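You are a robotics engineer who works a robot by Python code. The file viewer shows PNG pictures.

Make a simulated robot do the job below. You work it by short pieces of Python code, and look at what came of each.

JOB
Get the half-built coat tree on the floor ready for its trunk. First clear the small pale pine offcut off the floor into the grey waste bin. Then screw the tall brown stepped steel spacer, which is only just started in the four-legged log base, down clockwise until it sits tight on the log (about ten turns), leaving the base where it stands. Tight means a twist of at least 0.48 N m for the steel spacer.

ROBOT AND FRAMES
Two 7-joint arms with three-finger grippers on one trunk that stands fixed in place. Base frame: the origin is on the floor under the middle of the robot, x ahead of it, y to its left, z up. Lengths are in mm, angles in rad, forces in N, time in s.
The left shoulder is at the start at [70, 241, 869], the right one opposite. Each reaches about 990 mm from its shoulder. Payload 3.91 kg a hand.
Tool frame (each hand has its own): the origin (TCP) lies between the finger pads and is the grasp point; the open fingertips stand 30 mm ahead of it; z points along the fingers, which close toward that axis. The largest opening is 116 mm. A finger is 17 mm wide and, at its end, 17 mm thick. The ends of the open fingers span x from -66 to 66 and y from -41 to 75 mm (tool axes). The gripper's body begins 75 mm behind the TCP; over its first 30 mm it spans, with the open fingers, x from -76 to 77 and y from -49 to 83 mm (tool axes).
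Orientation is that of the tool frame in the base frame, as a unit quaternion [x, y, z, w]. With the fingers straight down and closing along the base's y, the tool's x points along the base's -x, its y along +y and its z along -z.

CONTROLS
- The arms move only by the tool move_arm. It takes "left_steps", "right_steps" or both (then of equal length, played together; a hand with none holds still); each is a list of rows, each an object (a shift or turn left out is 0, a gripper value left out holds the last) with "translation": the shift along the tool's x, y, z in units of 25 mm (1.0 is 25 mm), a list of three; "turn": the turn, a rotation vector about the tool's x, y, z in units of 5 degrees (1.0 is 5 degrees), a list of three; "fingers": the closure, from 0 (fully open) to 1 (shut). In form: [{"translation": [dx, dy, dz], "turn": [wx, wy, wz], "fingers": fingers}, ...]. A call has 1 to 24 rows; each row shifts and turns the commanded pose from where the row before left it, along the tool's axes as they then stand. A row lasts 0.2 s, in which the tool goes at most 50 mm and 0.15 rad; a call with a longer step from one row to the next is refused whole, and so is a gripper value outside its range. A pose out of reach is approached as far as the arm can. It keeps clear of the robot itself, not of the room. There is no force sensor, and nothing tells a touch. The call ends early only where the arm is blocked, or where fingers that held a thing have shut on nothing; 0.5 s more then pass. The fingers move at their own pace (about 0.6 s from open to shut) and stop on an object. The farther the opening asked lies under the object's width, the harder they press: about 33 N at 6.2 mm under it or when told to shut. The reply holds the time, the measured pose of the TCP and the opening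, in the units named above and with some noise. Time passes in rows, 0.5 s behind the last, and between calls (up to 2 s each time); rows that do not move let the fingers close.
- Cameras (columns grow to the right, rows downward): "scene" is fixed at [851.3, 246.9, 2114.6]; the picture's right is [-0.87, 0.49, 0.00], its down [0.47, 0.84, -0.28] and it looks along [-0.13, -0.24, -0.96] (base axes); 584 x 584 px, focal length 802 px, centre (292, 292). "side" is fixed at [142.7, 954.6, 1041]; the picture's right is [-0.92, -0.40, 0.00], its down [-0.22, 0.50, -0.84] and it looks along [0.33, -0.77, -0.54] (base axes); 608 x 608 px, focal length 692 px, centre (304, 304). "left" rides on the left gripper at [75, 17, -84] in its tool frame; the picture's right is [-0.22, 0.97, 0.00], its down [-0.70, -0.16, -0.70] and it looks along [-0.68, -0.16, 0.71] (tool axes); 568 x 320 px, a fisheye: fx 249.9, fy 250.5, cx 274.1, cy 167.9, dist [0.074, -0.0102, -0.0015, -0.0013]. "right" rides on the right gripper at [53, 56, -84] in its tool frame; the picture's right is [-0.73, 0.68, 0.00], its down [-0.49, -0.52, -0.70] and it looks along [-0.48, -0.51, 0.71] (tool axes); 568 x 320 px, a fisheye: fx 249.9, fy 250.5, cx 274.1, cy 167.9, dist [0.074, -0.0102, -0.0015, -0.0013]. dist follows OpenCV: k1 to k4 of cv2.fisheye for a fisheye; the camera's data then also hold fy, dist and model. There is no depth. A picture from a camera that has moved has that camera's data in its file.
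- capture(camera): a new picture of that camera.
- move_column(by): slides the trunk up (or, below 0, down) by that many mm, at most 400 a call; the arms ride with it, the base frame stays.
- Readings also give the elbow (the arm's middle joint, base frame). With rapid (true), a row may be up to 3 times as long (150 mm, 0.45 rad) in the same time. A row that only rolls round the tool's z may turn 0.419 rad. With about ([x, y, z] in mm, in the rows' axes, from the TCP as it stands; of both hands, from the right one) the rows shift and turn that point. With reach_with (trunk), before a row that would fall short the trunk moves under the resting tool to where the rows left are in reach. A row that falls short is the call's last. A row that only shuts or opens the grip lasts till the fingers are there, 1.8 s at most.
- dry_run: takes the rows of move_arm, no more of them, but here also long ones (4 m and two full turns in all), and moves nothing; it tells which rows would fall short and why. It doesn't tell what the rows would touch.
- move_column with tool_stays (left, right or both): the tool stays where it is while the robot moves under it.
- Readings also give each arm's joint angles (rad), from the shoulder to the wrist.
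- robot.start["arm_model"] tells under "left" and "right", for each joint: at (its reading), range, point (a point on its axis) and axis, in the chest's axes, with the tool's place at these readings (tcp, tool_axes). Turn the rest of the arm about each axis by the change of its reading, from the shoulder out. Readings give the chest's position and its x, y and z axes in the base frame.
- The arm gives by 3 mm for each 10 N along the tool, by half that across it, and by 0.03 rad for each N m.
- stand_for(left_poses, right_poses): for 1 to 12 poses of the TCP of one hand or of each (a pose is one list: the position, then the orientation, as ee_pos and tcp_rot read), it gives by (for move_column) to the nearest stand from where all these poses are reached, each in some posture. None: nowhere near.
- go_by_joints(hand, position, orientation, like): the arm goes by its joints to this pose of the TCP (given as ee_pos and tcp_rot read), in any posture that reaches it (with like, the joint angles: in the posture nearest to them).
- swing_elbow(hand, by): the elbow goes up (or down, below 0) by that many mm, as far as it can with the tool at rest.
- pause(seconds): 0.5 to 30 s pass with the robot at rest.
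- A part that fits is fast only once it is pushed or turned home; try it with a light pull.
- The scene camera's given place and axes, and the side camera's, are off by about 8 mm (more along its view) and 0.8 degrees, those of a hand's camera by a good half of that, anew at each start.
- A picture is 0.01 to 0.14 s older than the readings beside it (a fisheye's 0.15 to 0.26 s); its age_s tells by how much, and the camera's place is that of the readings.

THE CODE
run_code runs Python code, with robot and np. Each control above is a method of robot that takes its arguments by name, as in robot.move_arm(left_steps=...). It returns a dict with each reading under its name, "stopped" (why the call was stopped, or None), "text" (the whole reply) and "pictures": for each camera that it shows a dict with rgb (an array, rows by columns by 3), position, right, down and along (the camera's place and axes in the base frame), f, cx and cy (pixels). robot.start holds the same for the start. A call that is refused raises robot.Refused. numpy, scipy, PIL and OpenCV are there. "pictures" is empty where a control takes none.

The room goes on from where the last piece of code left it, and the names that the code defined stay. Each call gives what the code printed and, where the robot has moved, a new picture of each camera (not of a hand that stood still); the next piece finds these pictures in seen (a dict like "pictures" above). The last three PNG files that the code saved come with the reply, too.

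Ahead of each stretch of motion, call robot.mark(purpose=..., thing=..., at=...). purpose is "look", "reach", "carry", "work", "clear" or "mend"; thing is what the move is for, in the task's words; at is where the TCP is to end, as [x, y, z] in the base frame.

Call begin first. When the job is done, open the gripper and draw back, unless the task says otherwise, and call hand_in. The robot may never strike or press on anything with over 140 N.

Request:
begin()

```text
The code runs in /workdir/runs/start0.
time: 0.0
left_ee_pos: [555.8, 116.6, 643.3]
left_tcp_rot: [-0.001, 1.0, 0.001, 0.0]
left_opening: 116.1
left_joint angles: [2.51, 0.061, 0.347, 1.89, -0.185, -0.812, 0.771]
left_elbow: [312.8, 250.8, 1150.9]
right_ee_pos: [604.2, -426.0, 667.2]
right_tcp_rot: [0.0, 1.0, 0.0, -0.001]
right_opening: 115.9
right_joint angles: [2.525, 0.326, -0.164, 1.651, 0.033, -0.969, 0.084]
right_elbow: [296.9, -364.5, 1134.5]
trunk travel left (down, up): [-406.0, 434.0]
chest position: [3.7, -2.0, 868.7]
chest axes: [[1.0, -0.0002, -0.0041], [0.0002, 1.0, 0.001], [0.0041, -0.001, 1.0]]
at 0 s; pictures: scene, right, left, side
```

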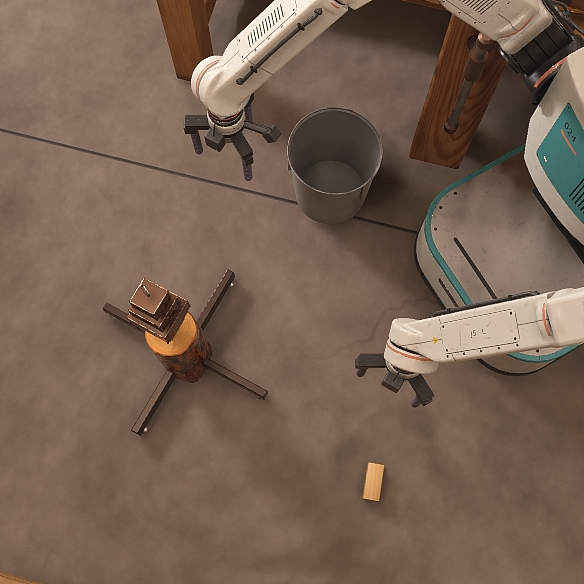

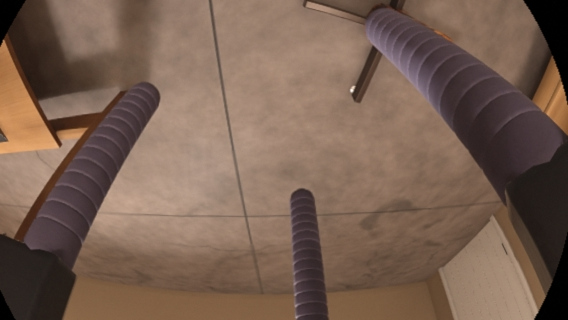

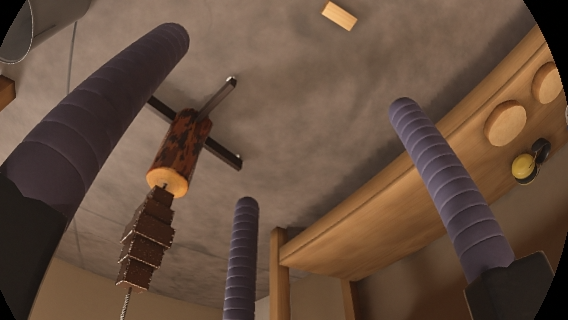

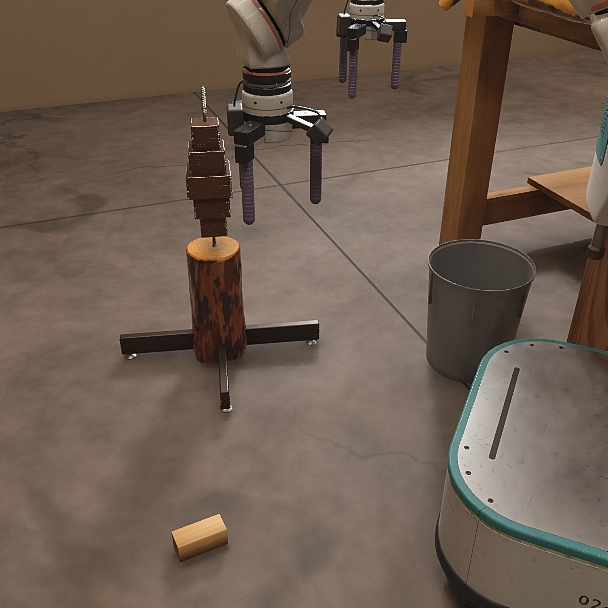

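```python
import json
from PIL import Image
S=robot.start
print(S.keys())
for k,v in S.items():
    if k not in('pictures',): print(k, v)
for k,p in S['pictures'].items():
    print(k,{a:(b if a!='rgb' else b.shape) for a,b in p.items()})
def crop(p,box,s,name):
    im=Image.fromarray(p['rgb'] if isinstance(p,dict) else p).crop(box)
    im=im.resize((im.width*s,im.height*s),Image.BICUBIC); im.save(name)
P=S['pictures']
crop(P['scene'],(90,255,290,455),5,'a.png')
crop(P['side'],(110,70,330,420),3,'b.png')
crop(P['left'],(100,60,260,320),4,'c.png')
```

```text
dict_keys(['stopped', 'text', 'time', 'left_ee_pos', 'left_tcp_rot', 'left_opening', 'left_joint angles', 'left_elbow', 'right_ee_pos', 'right_tcp_rot', 'right_opening', 'right_joint angles', 'right_elbow', 'trunk travel left (down, up)', 'chest position', 'chest axes', 'pictures', 'arm_model'])
stopped None
text time: 0.0
left_ee_pos: [555.8, 116.6, 643.3]
left_tcp_rot: [-0.001, 1.0, 0.001, 0.0]
left_opening: 116.1
left_joint angles: [2.51, 0.061, 0.347, 1.89, -0.185, -0.812, 0.771]
left_elbow: [312.8, 250.8, 1150.9]
right_ee_pos: [604.2, -426.0, 667.2]
right_tcp_rot: [0.0, 1.0, 0.0, -0.001]
right_opening: 115.9
right_joint angles: [2.525, 0.326, -0.164, 1.651, 0.033, -0.969, 0.084]
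right_elbow: [296.9, -364.5, 1134.5]
trunk travel left (down, up): [-406.0, 434.0]
chest position: [3.7, -2.0, 868.7]
chest axes: [[1.0, -0.0002, -0.0041], [0.0002, 1.0, 0.001], [0.0041, -0.001, 1.0]]
time 0.0
left_ee_pos [555.8, 116.6, 643.3]
left_tcp_rot [-0.001, 1.0, 0.001, 0.0]
left_opening 116.1
left_joint angles [2.51, 0.061, 0.347, 1.89, -0.185, -0.812, 0.771]
left_elbow [312.8, 250.8, 1150.9]
right_ee_pos [604.2, -426.0, 667.2]
right_tcp_rot [0.0, 1.0, 0.0, -0.001]
right_opening 115.9
right_joint angles [2.525, 0.326, -0.164, 1.651, 0.033, -0.969, 0.084]
right_elbow [296.9, -364.5, 1134.5]
trunk travel left (down, up) [-406.0, 434.0]
chest position [3.7, -2.0, 868.7]
chest axes [[1.0, -0.0002, -0.0041], [0.0002, 1.0, 0.001], [0.0041, -0.001, 1.0]]
arm_model {'left': {'at': [2.51031, 0.06178, 0.34662, 1.89037, -0.18413, -0.81245, 0.77126], 'range': [[-1.15192, 2.96706], [-0.40143, 2.56563], [-2.56563, 2.56563], [0.03491, 2.51327], [-2.86234, 2.86234], [-2.86234, 2.86234], [-3.00197, 3.00197]], 'point': [[66.4, 165.9, 0.5], [66.4, 241.8, 0.4], [131.5, 248.8, 90.1], [308.4, 253.9, 282.1], [403.1, 209.7, 206.6], [549.1, 119.0, 4.7], [549.5, 119.0, -50.3]], 'axis': [[0.0, -1.0, 0.001], [-0.8097, 0.0006, 0.5869], [-0.5857, -0.0625, -0.8081], [0.241, 0.9385, -0.2473], [-0.5507, 0.3421, 0.7614], [-0.6074, -0.6203, 0.4963], [-0.0074, 0.001, 1.0]], 'slides': [False, False, False, False, False, False, False], 'tcp': [550.7, 118.8, -220.3], 'tool_axes': [[-1.0, 0.0002, -0.0074], [0.0002, 1.0, -0.001], [0.0074, -0.001, -1.0]]}, 'right': {'at': [2.52514, 0.3262, -0.16319, 1.65126, 0.03403, -0.96796, 0.08325], 'range': [[-1.15192, 2.96706], [-0.40143, 2.56563], [-2.56563, 2.56563], [0.03491, 2.51327], [-2.86234, 2.86234], [-2.86234, 2.86234], [-3.00197, 3.00197]], 'point': [[66.4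, -164.2, 0.8], [66.4, -240.1, 0.9], [126.9, -275.6, 87.0], [293.2, -363.5, 268.1], [404.1, -390.3, 208.0], [598.0, -424.3, 30.4], [598.4, -424.3, -24.6]], 'axis': [[0.0, -1.0, 0.001], [0.8183, -0.0006, -0.5748], [0.5445, -0.3197, 0.7755], [0.3147, 0.9348, 0.1644], [0.7313, -0.1283, -0.6699], [0.0756, -0.8635, -0.4986], [0.0073, -0.0011, -1.0]], 'slides': [False, False, False, False, False, False, False], 'tcp': [599.7, -424.5, -194.6], 'tool_axes': [[-1.0, 0.0, -0.0073], [0.0, 1.0, -0.0011], [0.0073, -0.0011, -1.0]]}}
scene {'position': array([ 851.3,  246.9, 2114.6]), 'right': array([-0.8737,  0.4865,  0.    ]), 'down': array([ 0.4676,  0.8398, -0.2759]), 'along': array([-0.1342, -0.2411, -0.9612]), 'f': 802.3, 'cx': 292.0, 'cy': 292.0, 'age_s': 0.027, 'rgb': (584, 584, 3)}
right {'position': array([ 552.8, -368.5,  751.7]), 'right': array([ 7.325e-01,  6.808e-01, -4.000e-04]), 'down': array([ 0.4869, -0.5235,  0.6993]), 'along': array([ 0.4759, -0.5124, -0.7148]), 'f': 249.9, 'cx': 274.1, 'cy': 167.9, 'fy': 250.5, 'dist': array([ 0.074 , -0.0102, -0.0015, -0.0013]), 'model': 'fisheye', 'age_s': 0.233, 'rgb': (320, 568, 3)}
left {'position': array([480.7, 133.6, 726.9]), 'right': array([2.246e-01, 9.744e-01, 1.000e-04]), 'down': array([ 0.6972, -0.1608,  0.6986]), 'along': array([ 0.6808, -0.1568, -0.7154]), 'f': 249.9, 'cx': 274.1, 'cy': 167.9, 'fy': 250.5, 'dist': array([ 0.074 , -0.0102, -0.0015, -0.0013]), 'model': 'fisheye', 'age_s': 0.228, 'rgb': (320, 568, 3)}
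side {'position': array([ 142.7,  954.6, 1041. ]), 'right': array([-0.9174, -0.398 ,  0.    ]), 'down': array([-0.2155,  0.4969, -0.8406]), 'along': array([ 0.3345, -0.7712, -0.5416]), 'f': 692.5, 'cx': 304.0, 'cy': 304.0, 'age_s': 0.024, 'rgb': (608, 608, 3)}
at 0 s; pictures: a.png, b.png, c.png
```

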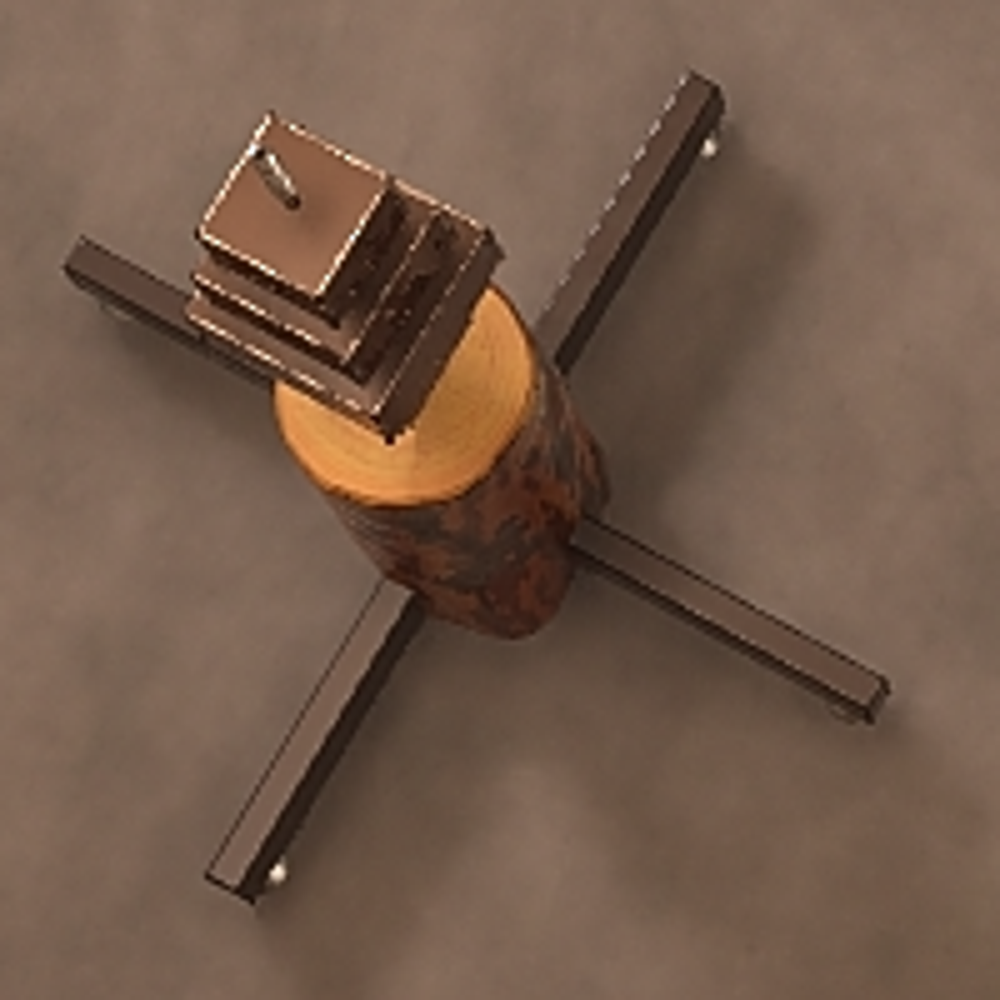

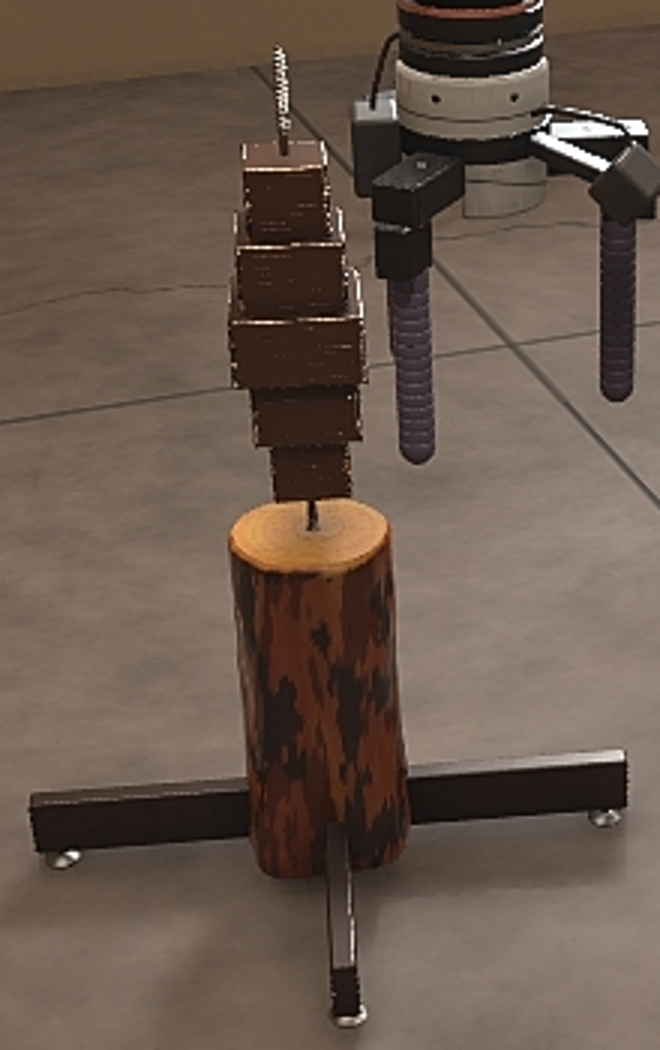

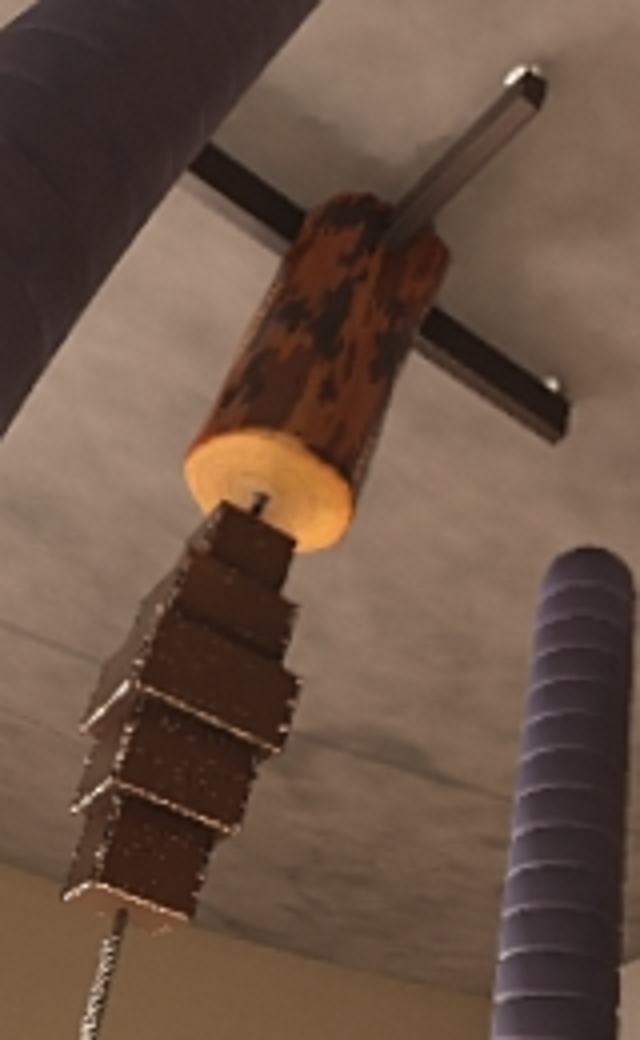

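```python
import cv2
from scipy.spatial.transform import Rotation as Rot
np.set_printoptions(precision=3,suppress=True,linewidth=150)
def ray(p,u,v):
    if 'dist' in p:
        K=np.array([[p['f'],0,p['cx']],[0,p['fy'],p['cy']],[0,0,1.]])
        xd=np.array([(u-p['cx'])/p['f'],(v-p['cy'])/p['fy']]); td=np.linalg.norm(xd); k=p['dist']; t=td
        for i in range(30):
            g=t*(1+k[0]*t**2+k[1]*t**4+k[2]*t**6+k[3]*t**8)-td
            t-=g/(1+3*k[0]*t**2+5*k[1]*t**4+7*k[2]*t**6+9*k[3]*t**8)
        c=np.r_[xd/max(td,1e-9)*np.sin(t),np.cos(t)]
    else:
        c=np.array([(u-p['cx'])/p['f'],(v-p['cy'])/p['f'],1])
    d=c[0]*p['right']+c[1]*p['down']+c[2]*p['along']
    return np.array(p['position'],float),d/np.linalg.norm(d)
def proj(p,X):
    d=np.array(X,float)-p['position']; c=np.array([d@p['right'],d@p['down'],d@p['along']])
    if 'dist' in p:
        r=np.hypot(c[0],c[1]); t=np.arctan2(r,c[2]); k=p['dist']
        td=t*(1+k[0]*t**2+k[1]*t**4+k[2]*t**6+k[3]*t**8)
        return np.array([p['cx']+p['f']*td*c[0]/r,p['cy']+p['fy']*td*c[1]/r])
    return np.array([p['cx']+p['f']*c[0]/c[2],p['cy']+p['f']*c[1]/c[2]])
def onz(p,u,v,z):
    o,d=ray(p,u,v); return o+d*(z-o[2])/d[2]
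def tri(*obs):
    A=np.zeros((3,3));b=np.zeros(3);R=[]
    for p,u,v in obs:
        o,d=ray(p,u,v);M=np.eye(3)-np.outer(d,d);A+=M;b+=M@o;R.append((o,M))
    X=np.linalg.solve(A,b)
    return X,[round(float(np.linalg.norm(M@(X-o))),1) for o,M in R]
def avgcap(cam,n=8):
    ims=[]
    for i in range(n):
        p=robot.capture(camera=cam)['pictures'][cam]; ims.append(p['rgb'].astype(float))
    p=dict(p); p['rgb']=np.clip(np.mean(ims,0)+.5,0,255).astype(np.uint8); return p
from PIL import ImageDraw
def gcrop(p,box,s,name,step=10,gain=1,pts=[]):
    a=p['rgb'].astype(float)
    if gain!=1: a=255*(a/255)**(1/gain)
    im=Image.fromarray(a.astype(np.uint8)).crop(box)
    im=im.resize((im.width*s,im.height*s),Image.BICUBIC); d=ImageDraw.Draw(im)
    for u in range(-(-box[0]//step)*step,box[2],step):
        x=(u-box[0]+.5)*s; d.line([x,0,x,8],fill=(0,255,255)); d.text((x+2,8),str(u),fill=(0,255,255))
    for v in range(-(-box[1]//step)*step,box[3],step):
        y=(v-box[1]+.5)*s; d.line([0,y,8,y],fill=(0,255,255)); d.text((10,y-4),str(v),fill=(0,255,255))
    for q in pts:
        x=(q[0]-box[0]+.5)*s;y=(q[1]-box[1]+.5)*s; d.ellipse([x-2,y-2,x+2,y+2],fill=(0,255,0))
    im.save(name)
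r=robot.capture(camera='side'); print(r['text'])
A={c:avgcap(c,4) for c in ['scene','side','left','right']}
r=robot.capture(camera='side'); print(r['text'])
gcrop(A['side'],(160,75,260,275),6,'a.png',gain=1.4)
gcrop(A['scene'],(115,265,215,365),10,'b.png',gain=1.3)
gcrop(A['left'],(100,150,210,320),7,'c.png',gain=1.4)
```

```text
taken
taken
at 0 s; pictures: a.png, b.png, c.png
```

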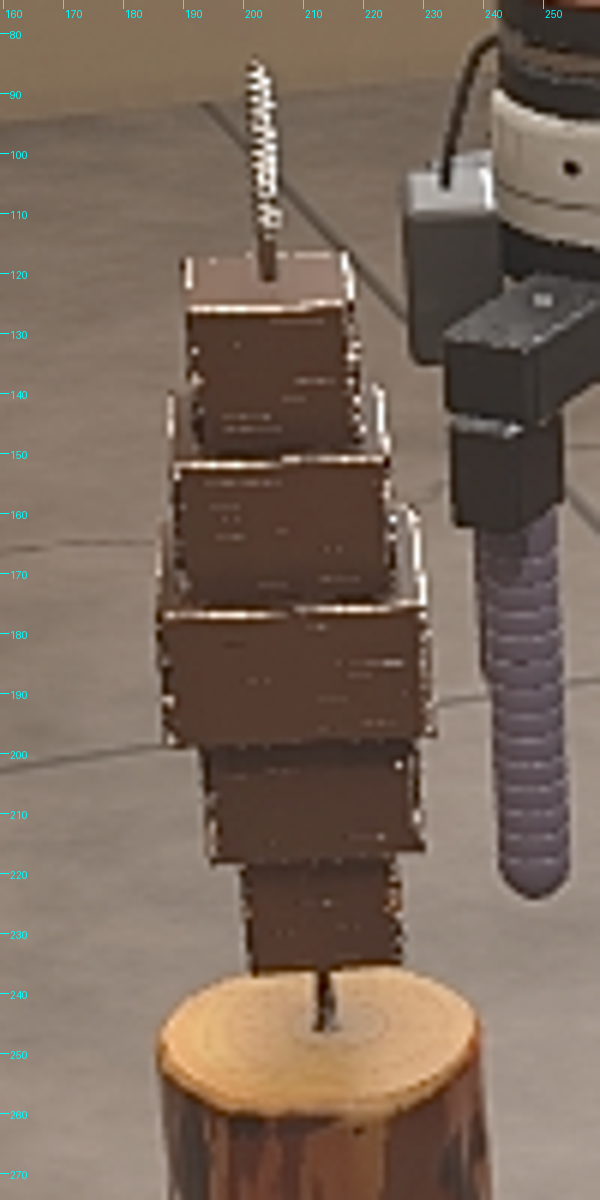

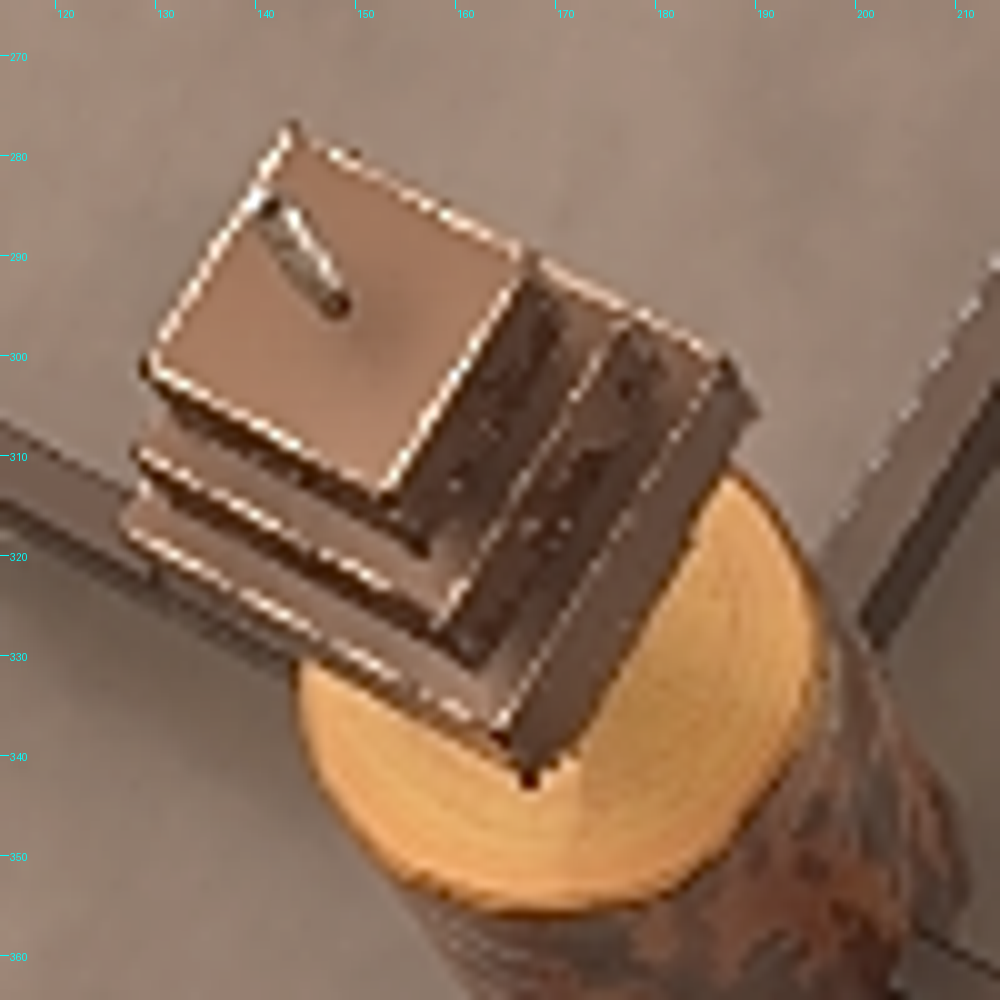

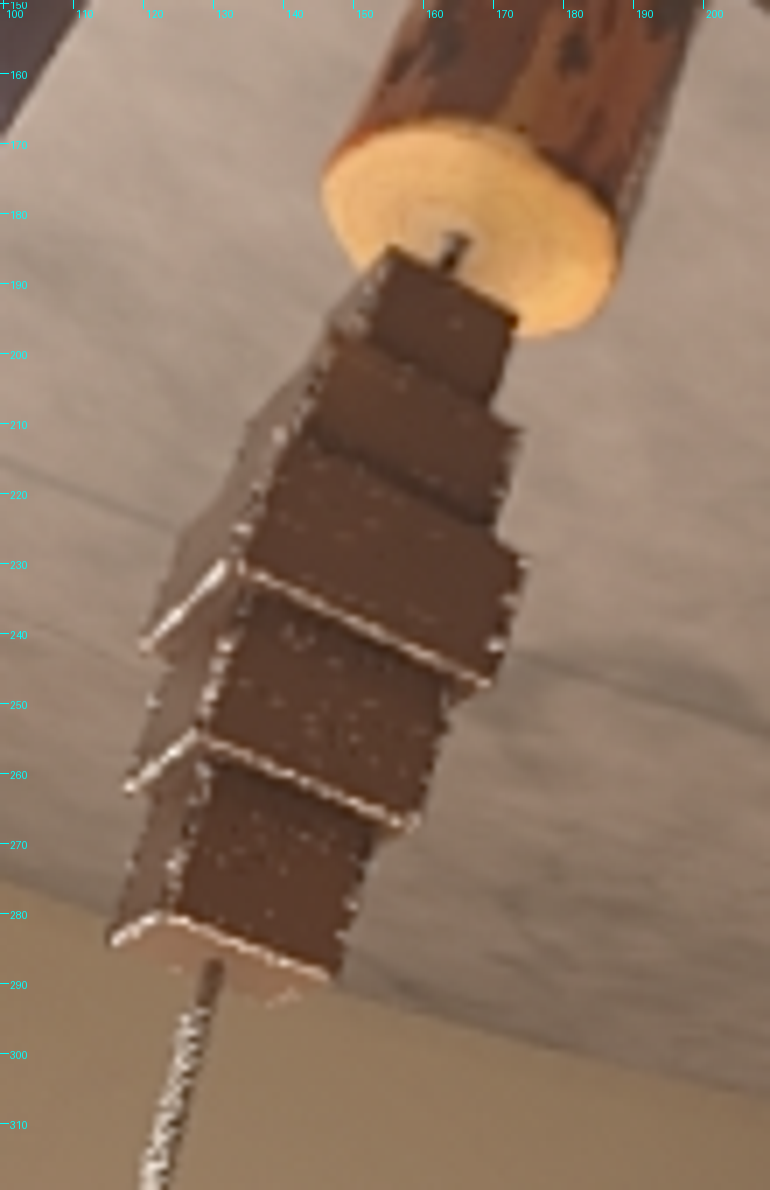

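```python
sc,sd,lf,rt=A['scene'],A['side'],A['left'],A['right']
print('top',tri((sc,148,295.3),(sd,204,121),(lf,130,286.8)),tri((sc,148,295.3),(sd,204,121)),tri((sd,204,121),(lf,130,286.8)),tri((sc,148,295.3),(lf,130,286.8)))
print('tip',tri((sc,141,284.5),(sd,202,84.5)))
print('logtop',tri((sd,213.6,246),(lf,165,183)),tri((sd,213.6,246),(lf,165,183),(sc,170,331)))
for q in [(143.5,277),(167.5,290),(153.2,314.5),(128.7,301.3)]: print(onz(sc,*q,605))
gcrop(sd,(160,500,240,575),10,'a.png')
gcrop(sc,(345,450,405,515),12,'b.png')
gcrop(lf,(310,0,370,45),14,'c.png')
```

```text
top (array([ 893.647, -269.763,  580.749]), [3.5, 7.0, 3.8]) (array([ 894.575, -267.786,  580.873]), [5.2, 5.2]) (array([ 919.776, -299.819,  569.287]), [2.4, 2.4]) (array([ 890.137, -270.973,  581.918]), [0.4, 0.4])
tip (array([ 894.1  , -268.705,  655.636]), [4.3, 4.3])
logtop (array([ 911.088, -288.782,  268.531]), [4.2, 4.2]) (array([ 893.541, -267.807,  285.696]), [6.8, 5.1, 2.1])
[ 880.943 -300.778  605.   ]
[ 851.637 -253.97   605.   ]
[ 898.143 -223.169  605.   ]
[ 928.084 -270.265  605.   ]
at 0 s; pictures: a.png, b.png, c.png
```

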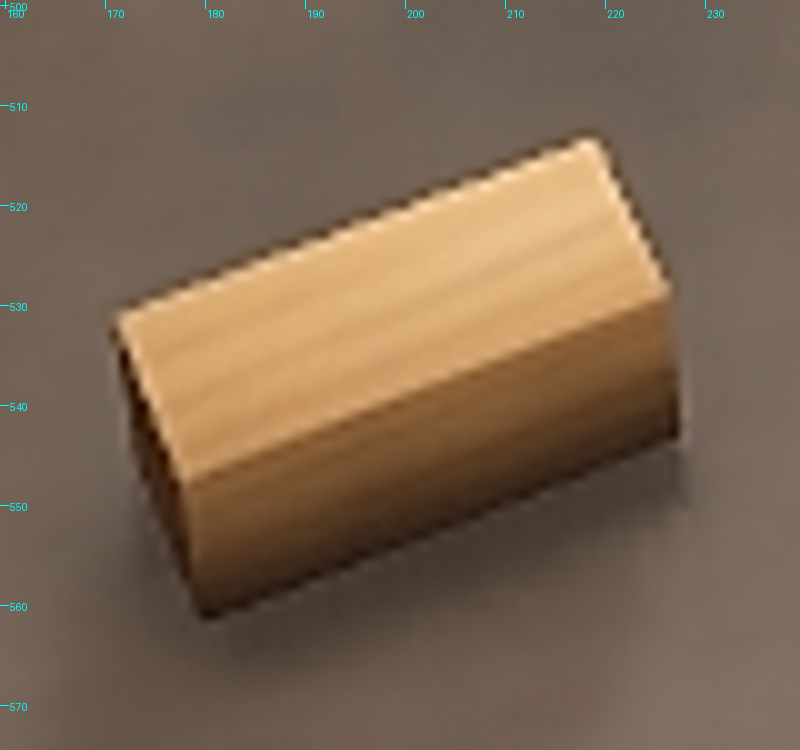

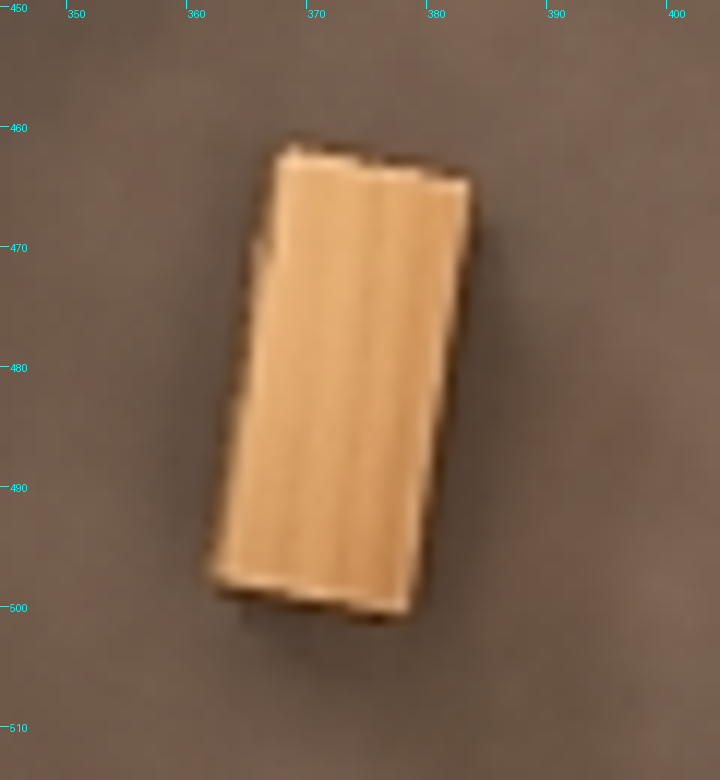

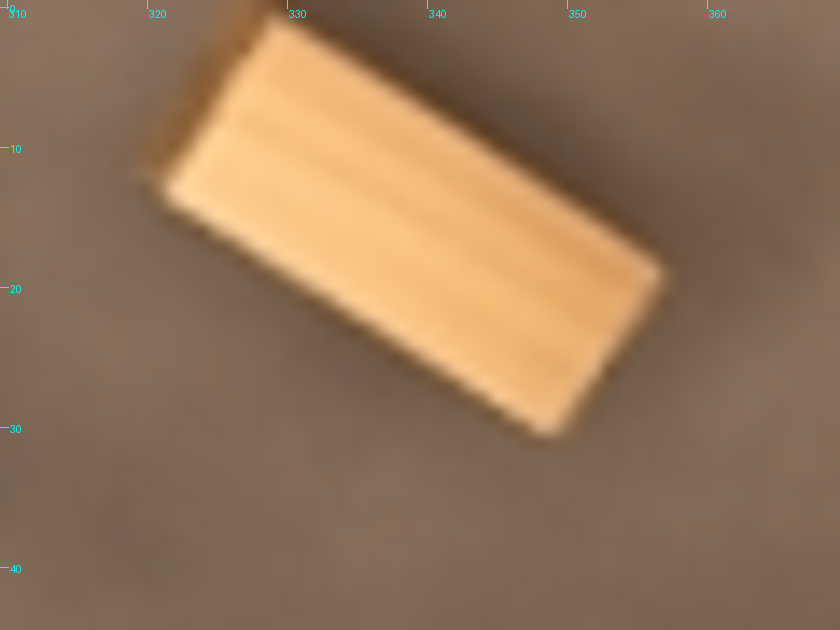

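```python
oc=[[(sc,367.7,461.7),(sd,219,513),(lf,321,13.5)],[(sc,383.7,464.3),(sd,226.5,528.5),(lf,328.7,0.3)],[(sc,378.7,500.5),(sd,178,547.5),(lf,357,19)],[(sc,362.2,498),(sd,171,531),(lf,349,31)]]
C=[]
for o in oc:
    X,e=tri(*o);C.append(X);print(X,e,[onz(*q,40)[:2] for q in o])
C=np.array(C);print(C.mean(0),[np.linalg.norm(C[i]-C[(i+1)%4]) for i in range(4)])
d=(C[3]+C[2]-C[0]-C[1]);print(np.degrees(np.arctan2(d[1],d[0])))
print(onz(sd,179.5,561.5,0),onz(sd,227.5,543.5,0))
gcrop(sd,(410,220,560,400),6,'a.png',gain=1.3)
gcrop(sc,(270,90,440,260),6,'b.png',gain=1.3)
gcrop(sd,(110,300,330,420),5,'c.png',gain=1.3)
```

```text
[619.89  222.178  35.574] [14.0, 10.2, 4.2] [array([611.739, 211.159]), array([623.587, 234.173]), array([620.891, 225.423])]
[588.732 247.544  36.862] [14.6, 11.5, 3.4] [array([579.607, 236.447]), array([594.326, 259.198]), array([589.797, 250.177])]
[646.307 317.281  39.066] [14.7, 11.4, 4.0] [array([636.194, 306.591]), array([651.639, 327.986]), array([649.682, 319.228])]
[677.778 292.033  37.482] [13.9, 10.5, 3.7] [array([669.206, 281.267]), array([681.763, 303.052]), array([679.81 , 294.326])]
[633.177 269.759  37.246] [np.float64(40.19843216337596), np.float64(90.45921455828405), np.float64(40.37838961695199), np.float64(90.743479853348)]
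50.40457927050655
[653.714 327.104   0.   ] [594.603 259.973   0.   ]
at 0 s; pictures: a.png, b.png, c.png
```

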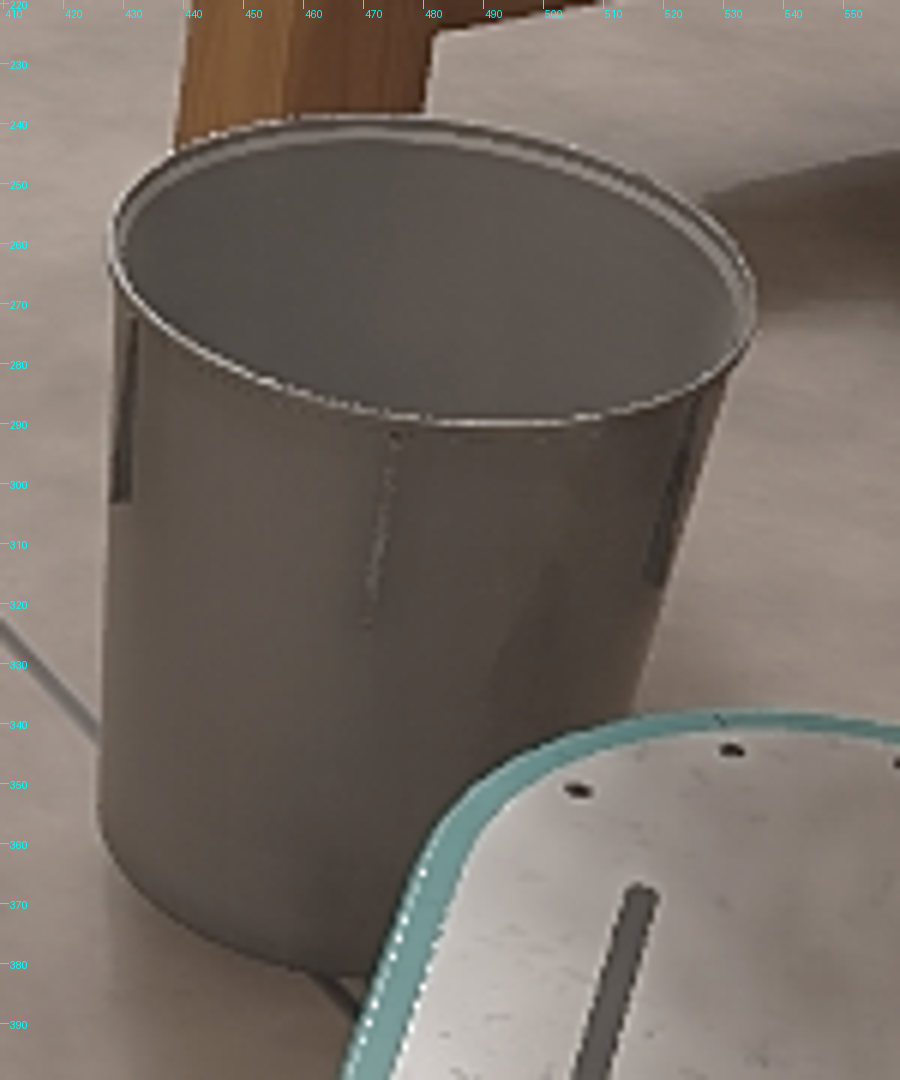

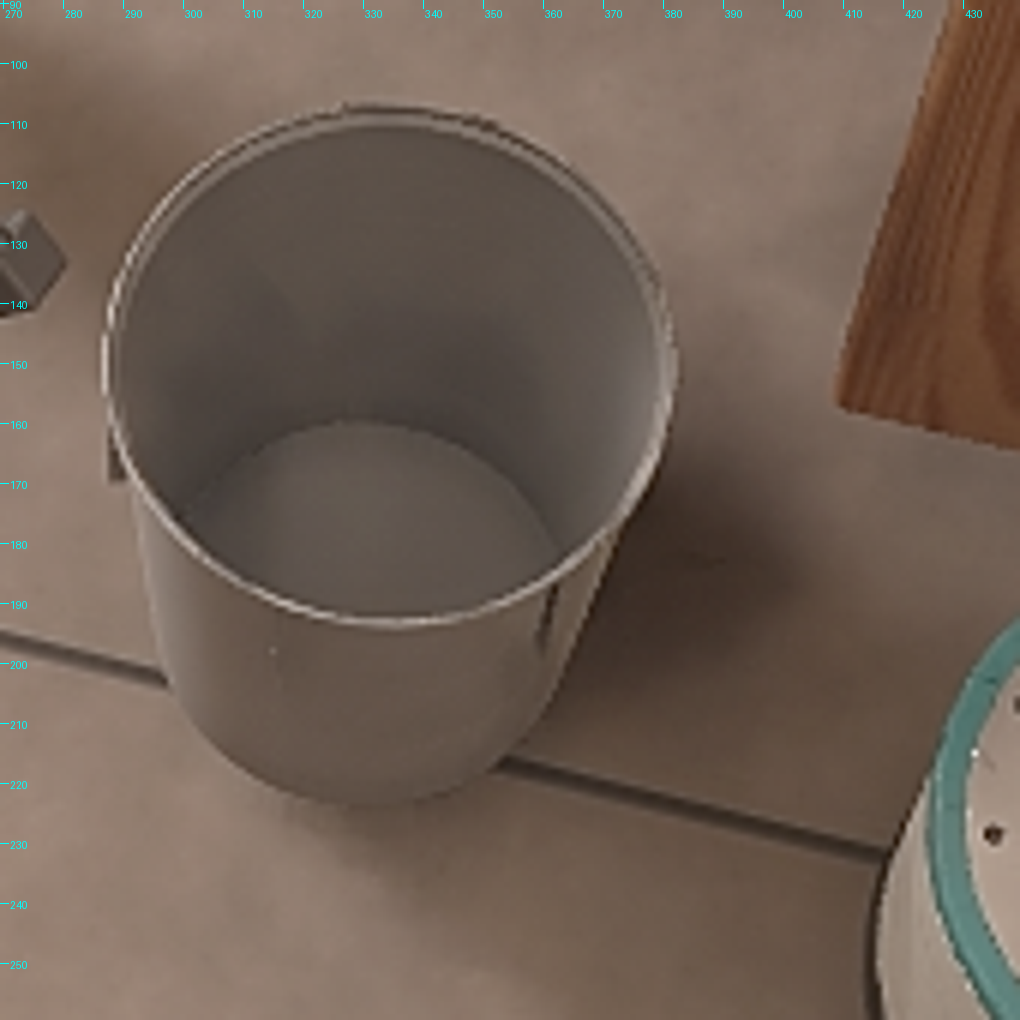

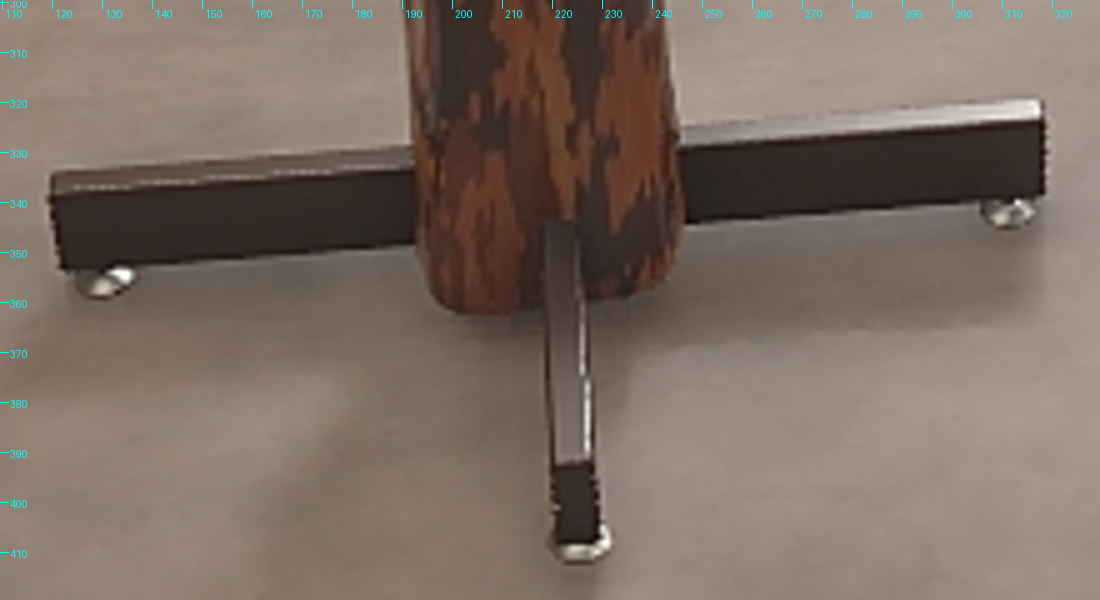

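```python
from scipy.optimize import least_squares
rs=[(287,150),(290,135),(300,120),(315,111),(333,107),(352,110.5),(369,121),(379,135),(382,150),(378,167),(368,181),(352,190),(335,193.3),(315,189.5),(300,179),(290,166)]
rd=[(428,260),(432,251),(445,243),(470,238.7),(495,241.5),(515,248.5),(530,259),(535.5,271),(530,281.5),(515,288),(495,290),(470,287.7),(450,281.5),(434,272)]
def f(x):
    return [np.linalg.norm(onz(sc,*q,x[2])[:2]-x[:2])-x[3] for q in rs]+[np.linalg.norm(onz(sd,*q,x[2])[:2]-x[:2])-x[3] for q in rd]
o=least_squares(f,[350,-450,280,110]);print(o.x,o.fun)
def Rq(q): return Rot.from_quat(q).as_matrix()
F=[np.array([0,66.5,21.5]),np.array([57.6,-33.2,21.5]),np.array([-57.6,-33.2,21.5])]
tips={h:[np.array(S[h+'_ee_pos'])+Rq(S[h+'_tcp_rot'])@x for x in F] for h in['left','right']}
for h in tips:
    print(h,[proj(A[h],t) for t in tips[h]])
gcrop(sd,(215,0,425,235),5,'a.png',gain=1.4,pts=[proj(sd,t) for h in tips for t in tips[h]])
gcrop(sc,(170,90,290,200),8,'b.png',gain=1.4,pts=[proj(sc,t) for h in tips for t in tips[h]])
gcrop(sc,(340,310,460,420),8,'c.png',gain=1.4,pts=[proj(sc,t) for h in tips for t in tips[h]])
```

```text
[ 317.957 -495.888  251.438  120.714] [-3.25  -2.188  0.392  0.935  3.707  4.205  5.118  5.412  3.682  0.601 -0.818 -3.915 -4.284 -4.648 -5.966 -3.219  6.934  4.561  2.594  1.878 -1.581
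 -5.096 -6.273 -4.954 -2.285 -1.725 -1.954  0.947  3.617  7.572]
left [array([400.391, 111.45 ]), array([169.067,  43.713]), array([247.052, 206.731])]
right [array([375.833,  42.534]), array([146.638, 110.833]), array([299.852, 205.436])]
at 0 s; pictures: a.png, b.png, c.png
```

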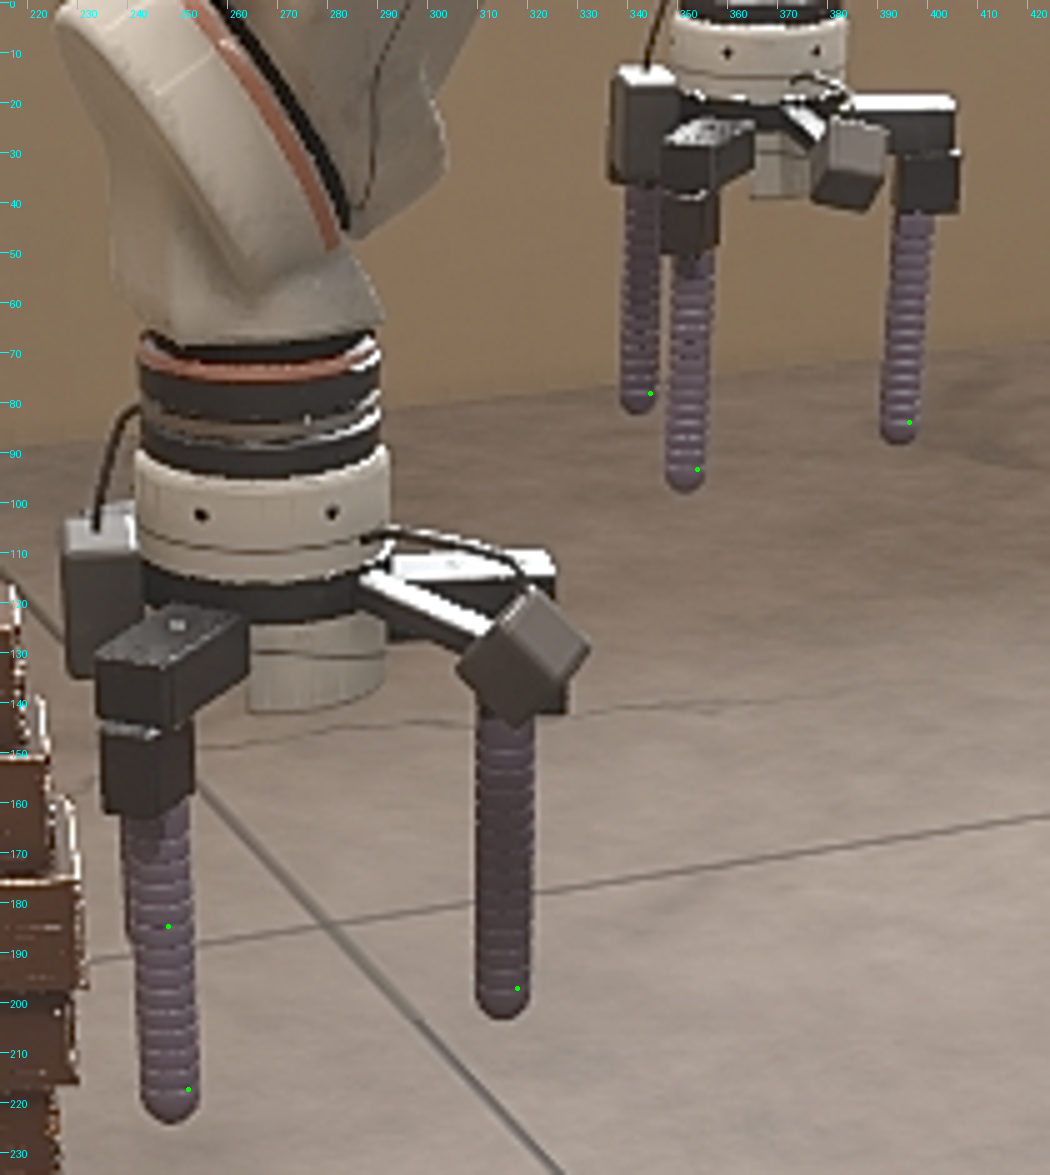

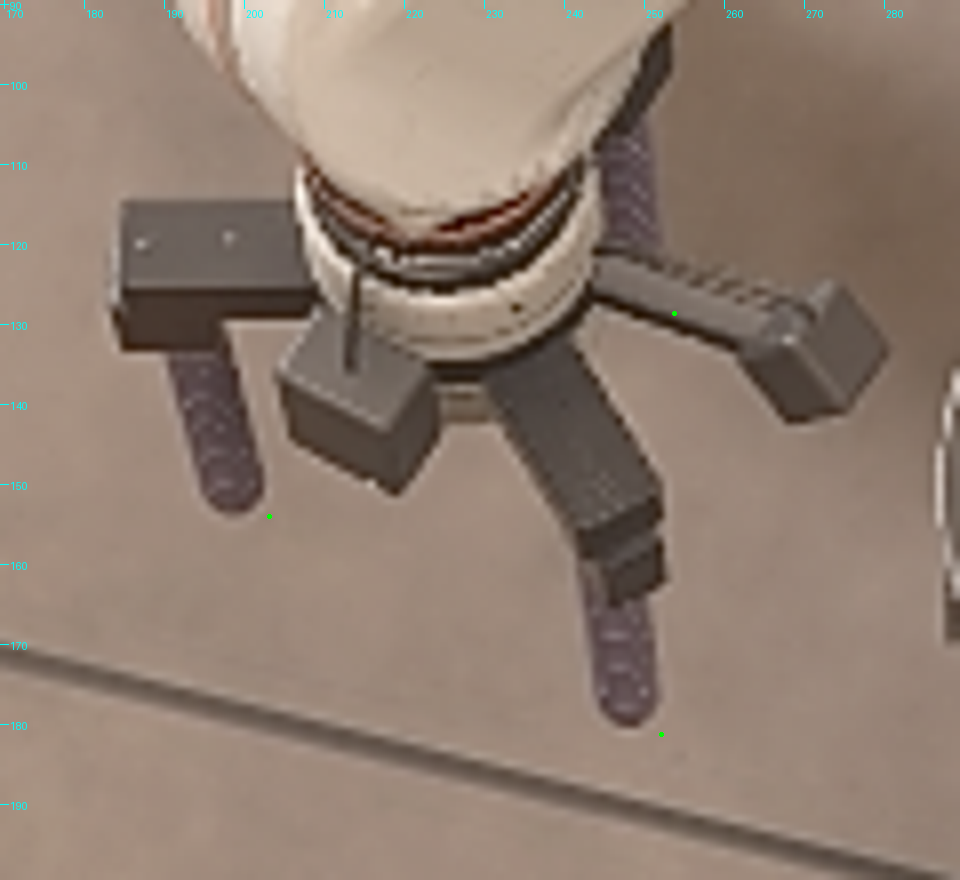

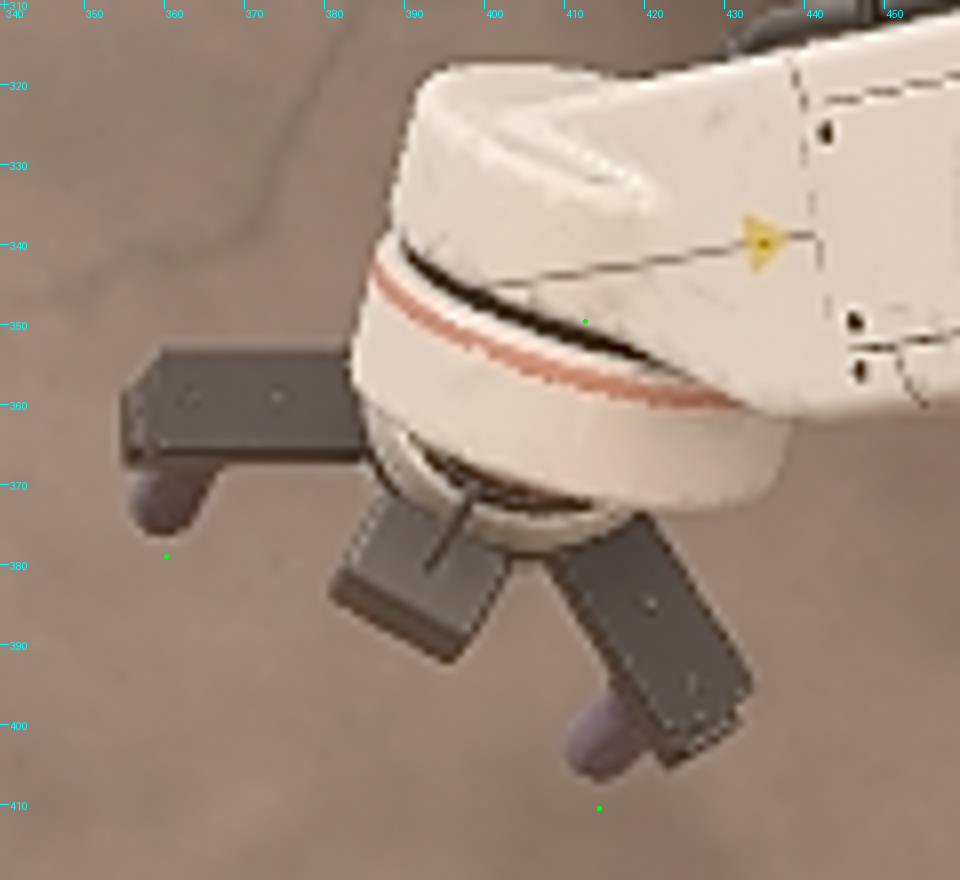

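```python
def adj(p,x):
    q=dict(p);R=Rot.from_rotvec(x[3:6]).as_matrix()
    q['position']=p['position']+x[:3]
    for k in('right','down','along'): q[k]=R@p[k]
    return q
known=[('side',tips['left'][0],(248.5,218.3)),('side',tips['left'][1],(315,197.8)),('side',tips['right'][0],(351.5,94)),('side',tips['right'][1],(394.3,84.5)),('side',tips['right'][2],(342,78.5)),
('scene',tips['right'][0],(247.8,176.3)),('scene',tips['right'][2],(198.5,149.7)),('scene',tips['left'][0],(414.4,403)),('scene',tips['left'][2],(359.8,372.2))]
def res(x):
    cam={'scene':adj(sc,x[0:6]),'side':adj(sd,x[6:12]),'left':adj(lf,x[12:18])}
    r=list(x[0:3]/6)+list(x[3:6]/.009)+list(x[6:9]/6)+list(x[9:12]/.009)+list(x[12:15]/3.5)+list(x[15:18]/.006)
    for c,X,q in known: r+=list((proj(cam[c],X)-q)/.6)
    ax,ay,zt,ztip,zl=x[18:23]
    for z,obs in[(zt,[('scene',148,295.3),('side',204,121),('left',130,286.8)]),(ztip,[('scene',141,284.5),('side',202,84.5)]),(zl,[('side',213.6,246),('left',165,183)])]:
        for c,u,v in obs: r+=list((proj(cam[c],[ax,ay,z])-(u,v))/.7)
    ox,oy,oa,oh=x[23:27]; e1=np.array([np.cos(oa),np.sin(oa),0]);e2=np.array([-np.sin(oa),np.cos(oa),0]);L,W=x[27:29]
    cs=[np.array([ox,oy,oh])+a*L/2*e1+b*W/2*e2 for a,b in[(-1,-1),(-1,1),(1,1),(1,-1)]]
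    for X,o in zip(cs,oc):
        for c,(p,u,v) in zip(['scene','side','left'],o): r+=list((proj(cam[c],X)-(u,v))/.7)
    r+=list((proj(cam['side'],cs[2]*[1,1,0])-(179.5,561.5))/.7)+list((proj(cam['side'],cs[1]*[1,1,0])-(227.5,543.5))/.7)
    b=x[29:33]
    r+=[(np.linalg.norm(onz(cam['scene'],*q,b[2])[:2]-b[:2])-b[3])/3 for q in rs]+[(np.linalg.norm(onz(cam['side'],*q,b[2])[:2]-b[:2])-b[3])/3 for q in rd]
    return np.array(r)
x0=np.r_[np.zeros(18),893,-269,581,655,285,635,271,.88,40,90,40,318,-496,251,120]
o=least_squares(res,x0,x_scale='jac');X0=o.x;print(o.cost*2,len(o.fun));print(X0[:6],X0[6:12],X0[12:18]);print(X0[18:23],X0[23:29],X0[29:])
print(np.sqrt(np.diag(np.linalg.inv(o.jac.T@o.jac)))[18:])
SC,SD,LF=adj(sc,X0[:6]),adj(sd,X0[6:12]),adj(lf,X0[12:18])
R0=Rq([0,1,0,0])
def Rz(d): return Rot.from_euler('z',d,degrees=True).as_matrix()
def ori(yaw,tilt=0,az=0):
    # fingers down, yawed, then leaned so that they point toward azimuth az
    ax=np.array([np.sin(np.radians(az)),-np.cos(np.radians(az)),0])
    return Rot.from_rotvec(ax*np.radians(tilt)).as_matrix()@Rz(yaw)@R0
def pose(p,R): return [float(v) for v in p]+[float(v) for v in Rot.from_matrix(R).as_quat()]
def sf(**k):
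    try: return robot.stand_for(**k)['text']
    except robot.Refused as e: return 'REF '+str(e)
print('vertical on spacer',sf(right_poses=[pose([X0[18],X0[19],590],ori(0))]))
for t in(10,15,20,25): print(t,sf(right_poses=[pose([X0[18],X0[19],590],ori(0,t,0))]))
print('left offcut',sf(left_poses=[pose([635,271,35],ori(50))]))
for t in(0,10,20,30):print('right offcut',t,sf(right_poses=[pose([635,271,38],ori(50,t,50))]))
for t in(0,30,45,60,75,90):print('left bin',t,sf(left_poses=[pose([330,-470,330],ori(0,t,-90))]))
print('right bin',sf(right_poses=[pose([318,-496,190],ori(0))]))
```

```text
17.08293127516638 108
[ 1.692  0.092 -1.324  0.005 -0.004 -0.018] [ 0.432 -6.067 -2.515 -0.002  0.002 -0.002] [ 1.588  0.852 -1.153 -0.002  0.001  0.007]
[ 889.281 -263.022  582.507  656.815  290.556] [635.032 272.853   0.868  38.657  89.999  39.597] [ 316.436 -470.162  268.672  118.618]
[1.032 1.317 1.697 1.787 2.267 1.755 1.758 0.009 1.562 0.801 0.983 1.433 2.068 1.753 0.584]
vertical on spacer by: None
10 by: None
15 by: None
20 by: None
25 by: None
left offcut by: -400.0
right offcut 0 by: None
right offcut 10 by: None
right offcut 20 by: None
right offcut 30 by: None
left bin 0 by: None
left bin 30 by: None
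left bin 45 by: -300.0
left bin 60 by: -300.0
left bin 75 by: -300.0
left bin 90 by: -300.0
right bin by: 0.0
at 0 s; pictures: scene, side
```

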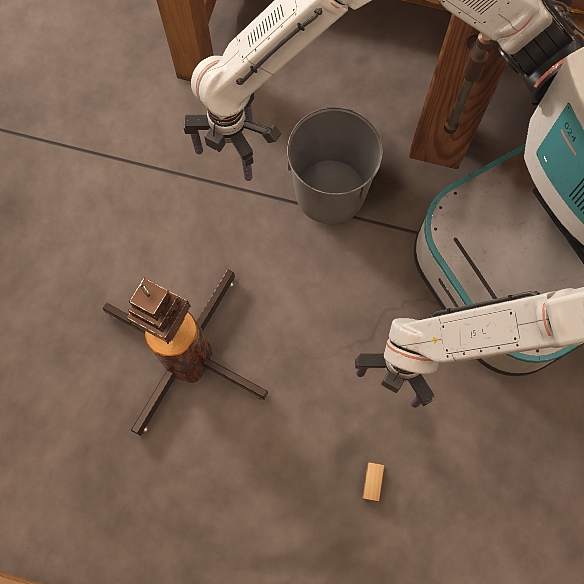

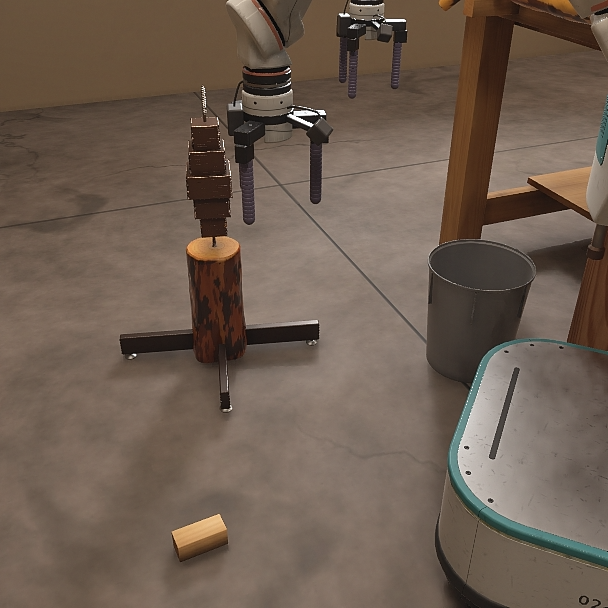

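```python
def rows_from(p0,Ra,path,fing=None):
    rows=[];p=np.array(p0,float);R=Ra
    for i,(q,Q) in enumerate(path):
        row={'translation':[float(v) for v in R.T@(np.array(q)-p)/25],'turn':[float(v) for v in np.degrees(Rot.from_matrix(R.T@Q).as_rotvec())/5]}
        if fing is not None and fing[i] is not None: row['fingers']=float(fing[i])
        rows.append(row);p=np.array(q,float);R=Q
    return rows
cur={h:(np.array(S[h+'_ee_pos']),Rq(S[h+'_tcp_rot'])) for h in['left','right']}
def dry(h,path,**k):
    try: return robot.dry_run(**{h+'_steps':rows_from(*cur[h],path)},**k)['text']
    except robot.Refused as e: return 'REF '+str(e)
for x in(760,780,800,815,830,889): print(x,sf(right_poses=[pose([x,-263,640],ori(0))]),'|',dry('right',[([x,-263,640],ori(0))]))
for t in(20,25,30,35,40,50,90): print(t,sf(right_poses=[pose([889,-263,590],ori(0,t,0))]),'|',dry('right',[([889,-263,640],ori(0,t,0))]))
```

```text
760 by: 0.0 | every row is in reach
780 by: 0.0 | every row is in reach
800 by: None | every row is in reach
815 by: None | every row is in reach
830 by: None | every row is in reach
889 by: None | right hand would fall short: row 1 (row 1: the arm is stretched; short by 66.0 mm and 0.0 rad; no clear posture reaches the last pose from here; it does with the tool turned by [0.0, -0.524, 0.0] rad about the base axes; with reach_with the robot looks for a place from which the rows are in reach)
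20 by: None | every row is in reach
25 by: None | every row is in reach
30 by: 0.0 | every row is in reach
35 by: -100.0 | every row is in reach
40 by: -100.0 | every row is in reach
50 by: -100.0 | every row is in reach
90 by: -200.0 | every row is in reach
at 0 s; pictures: scene, side
```

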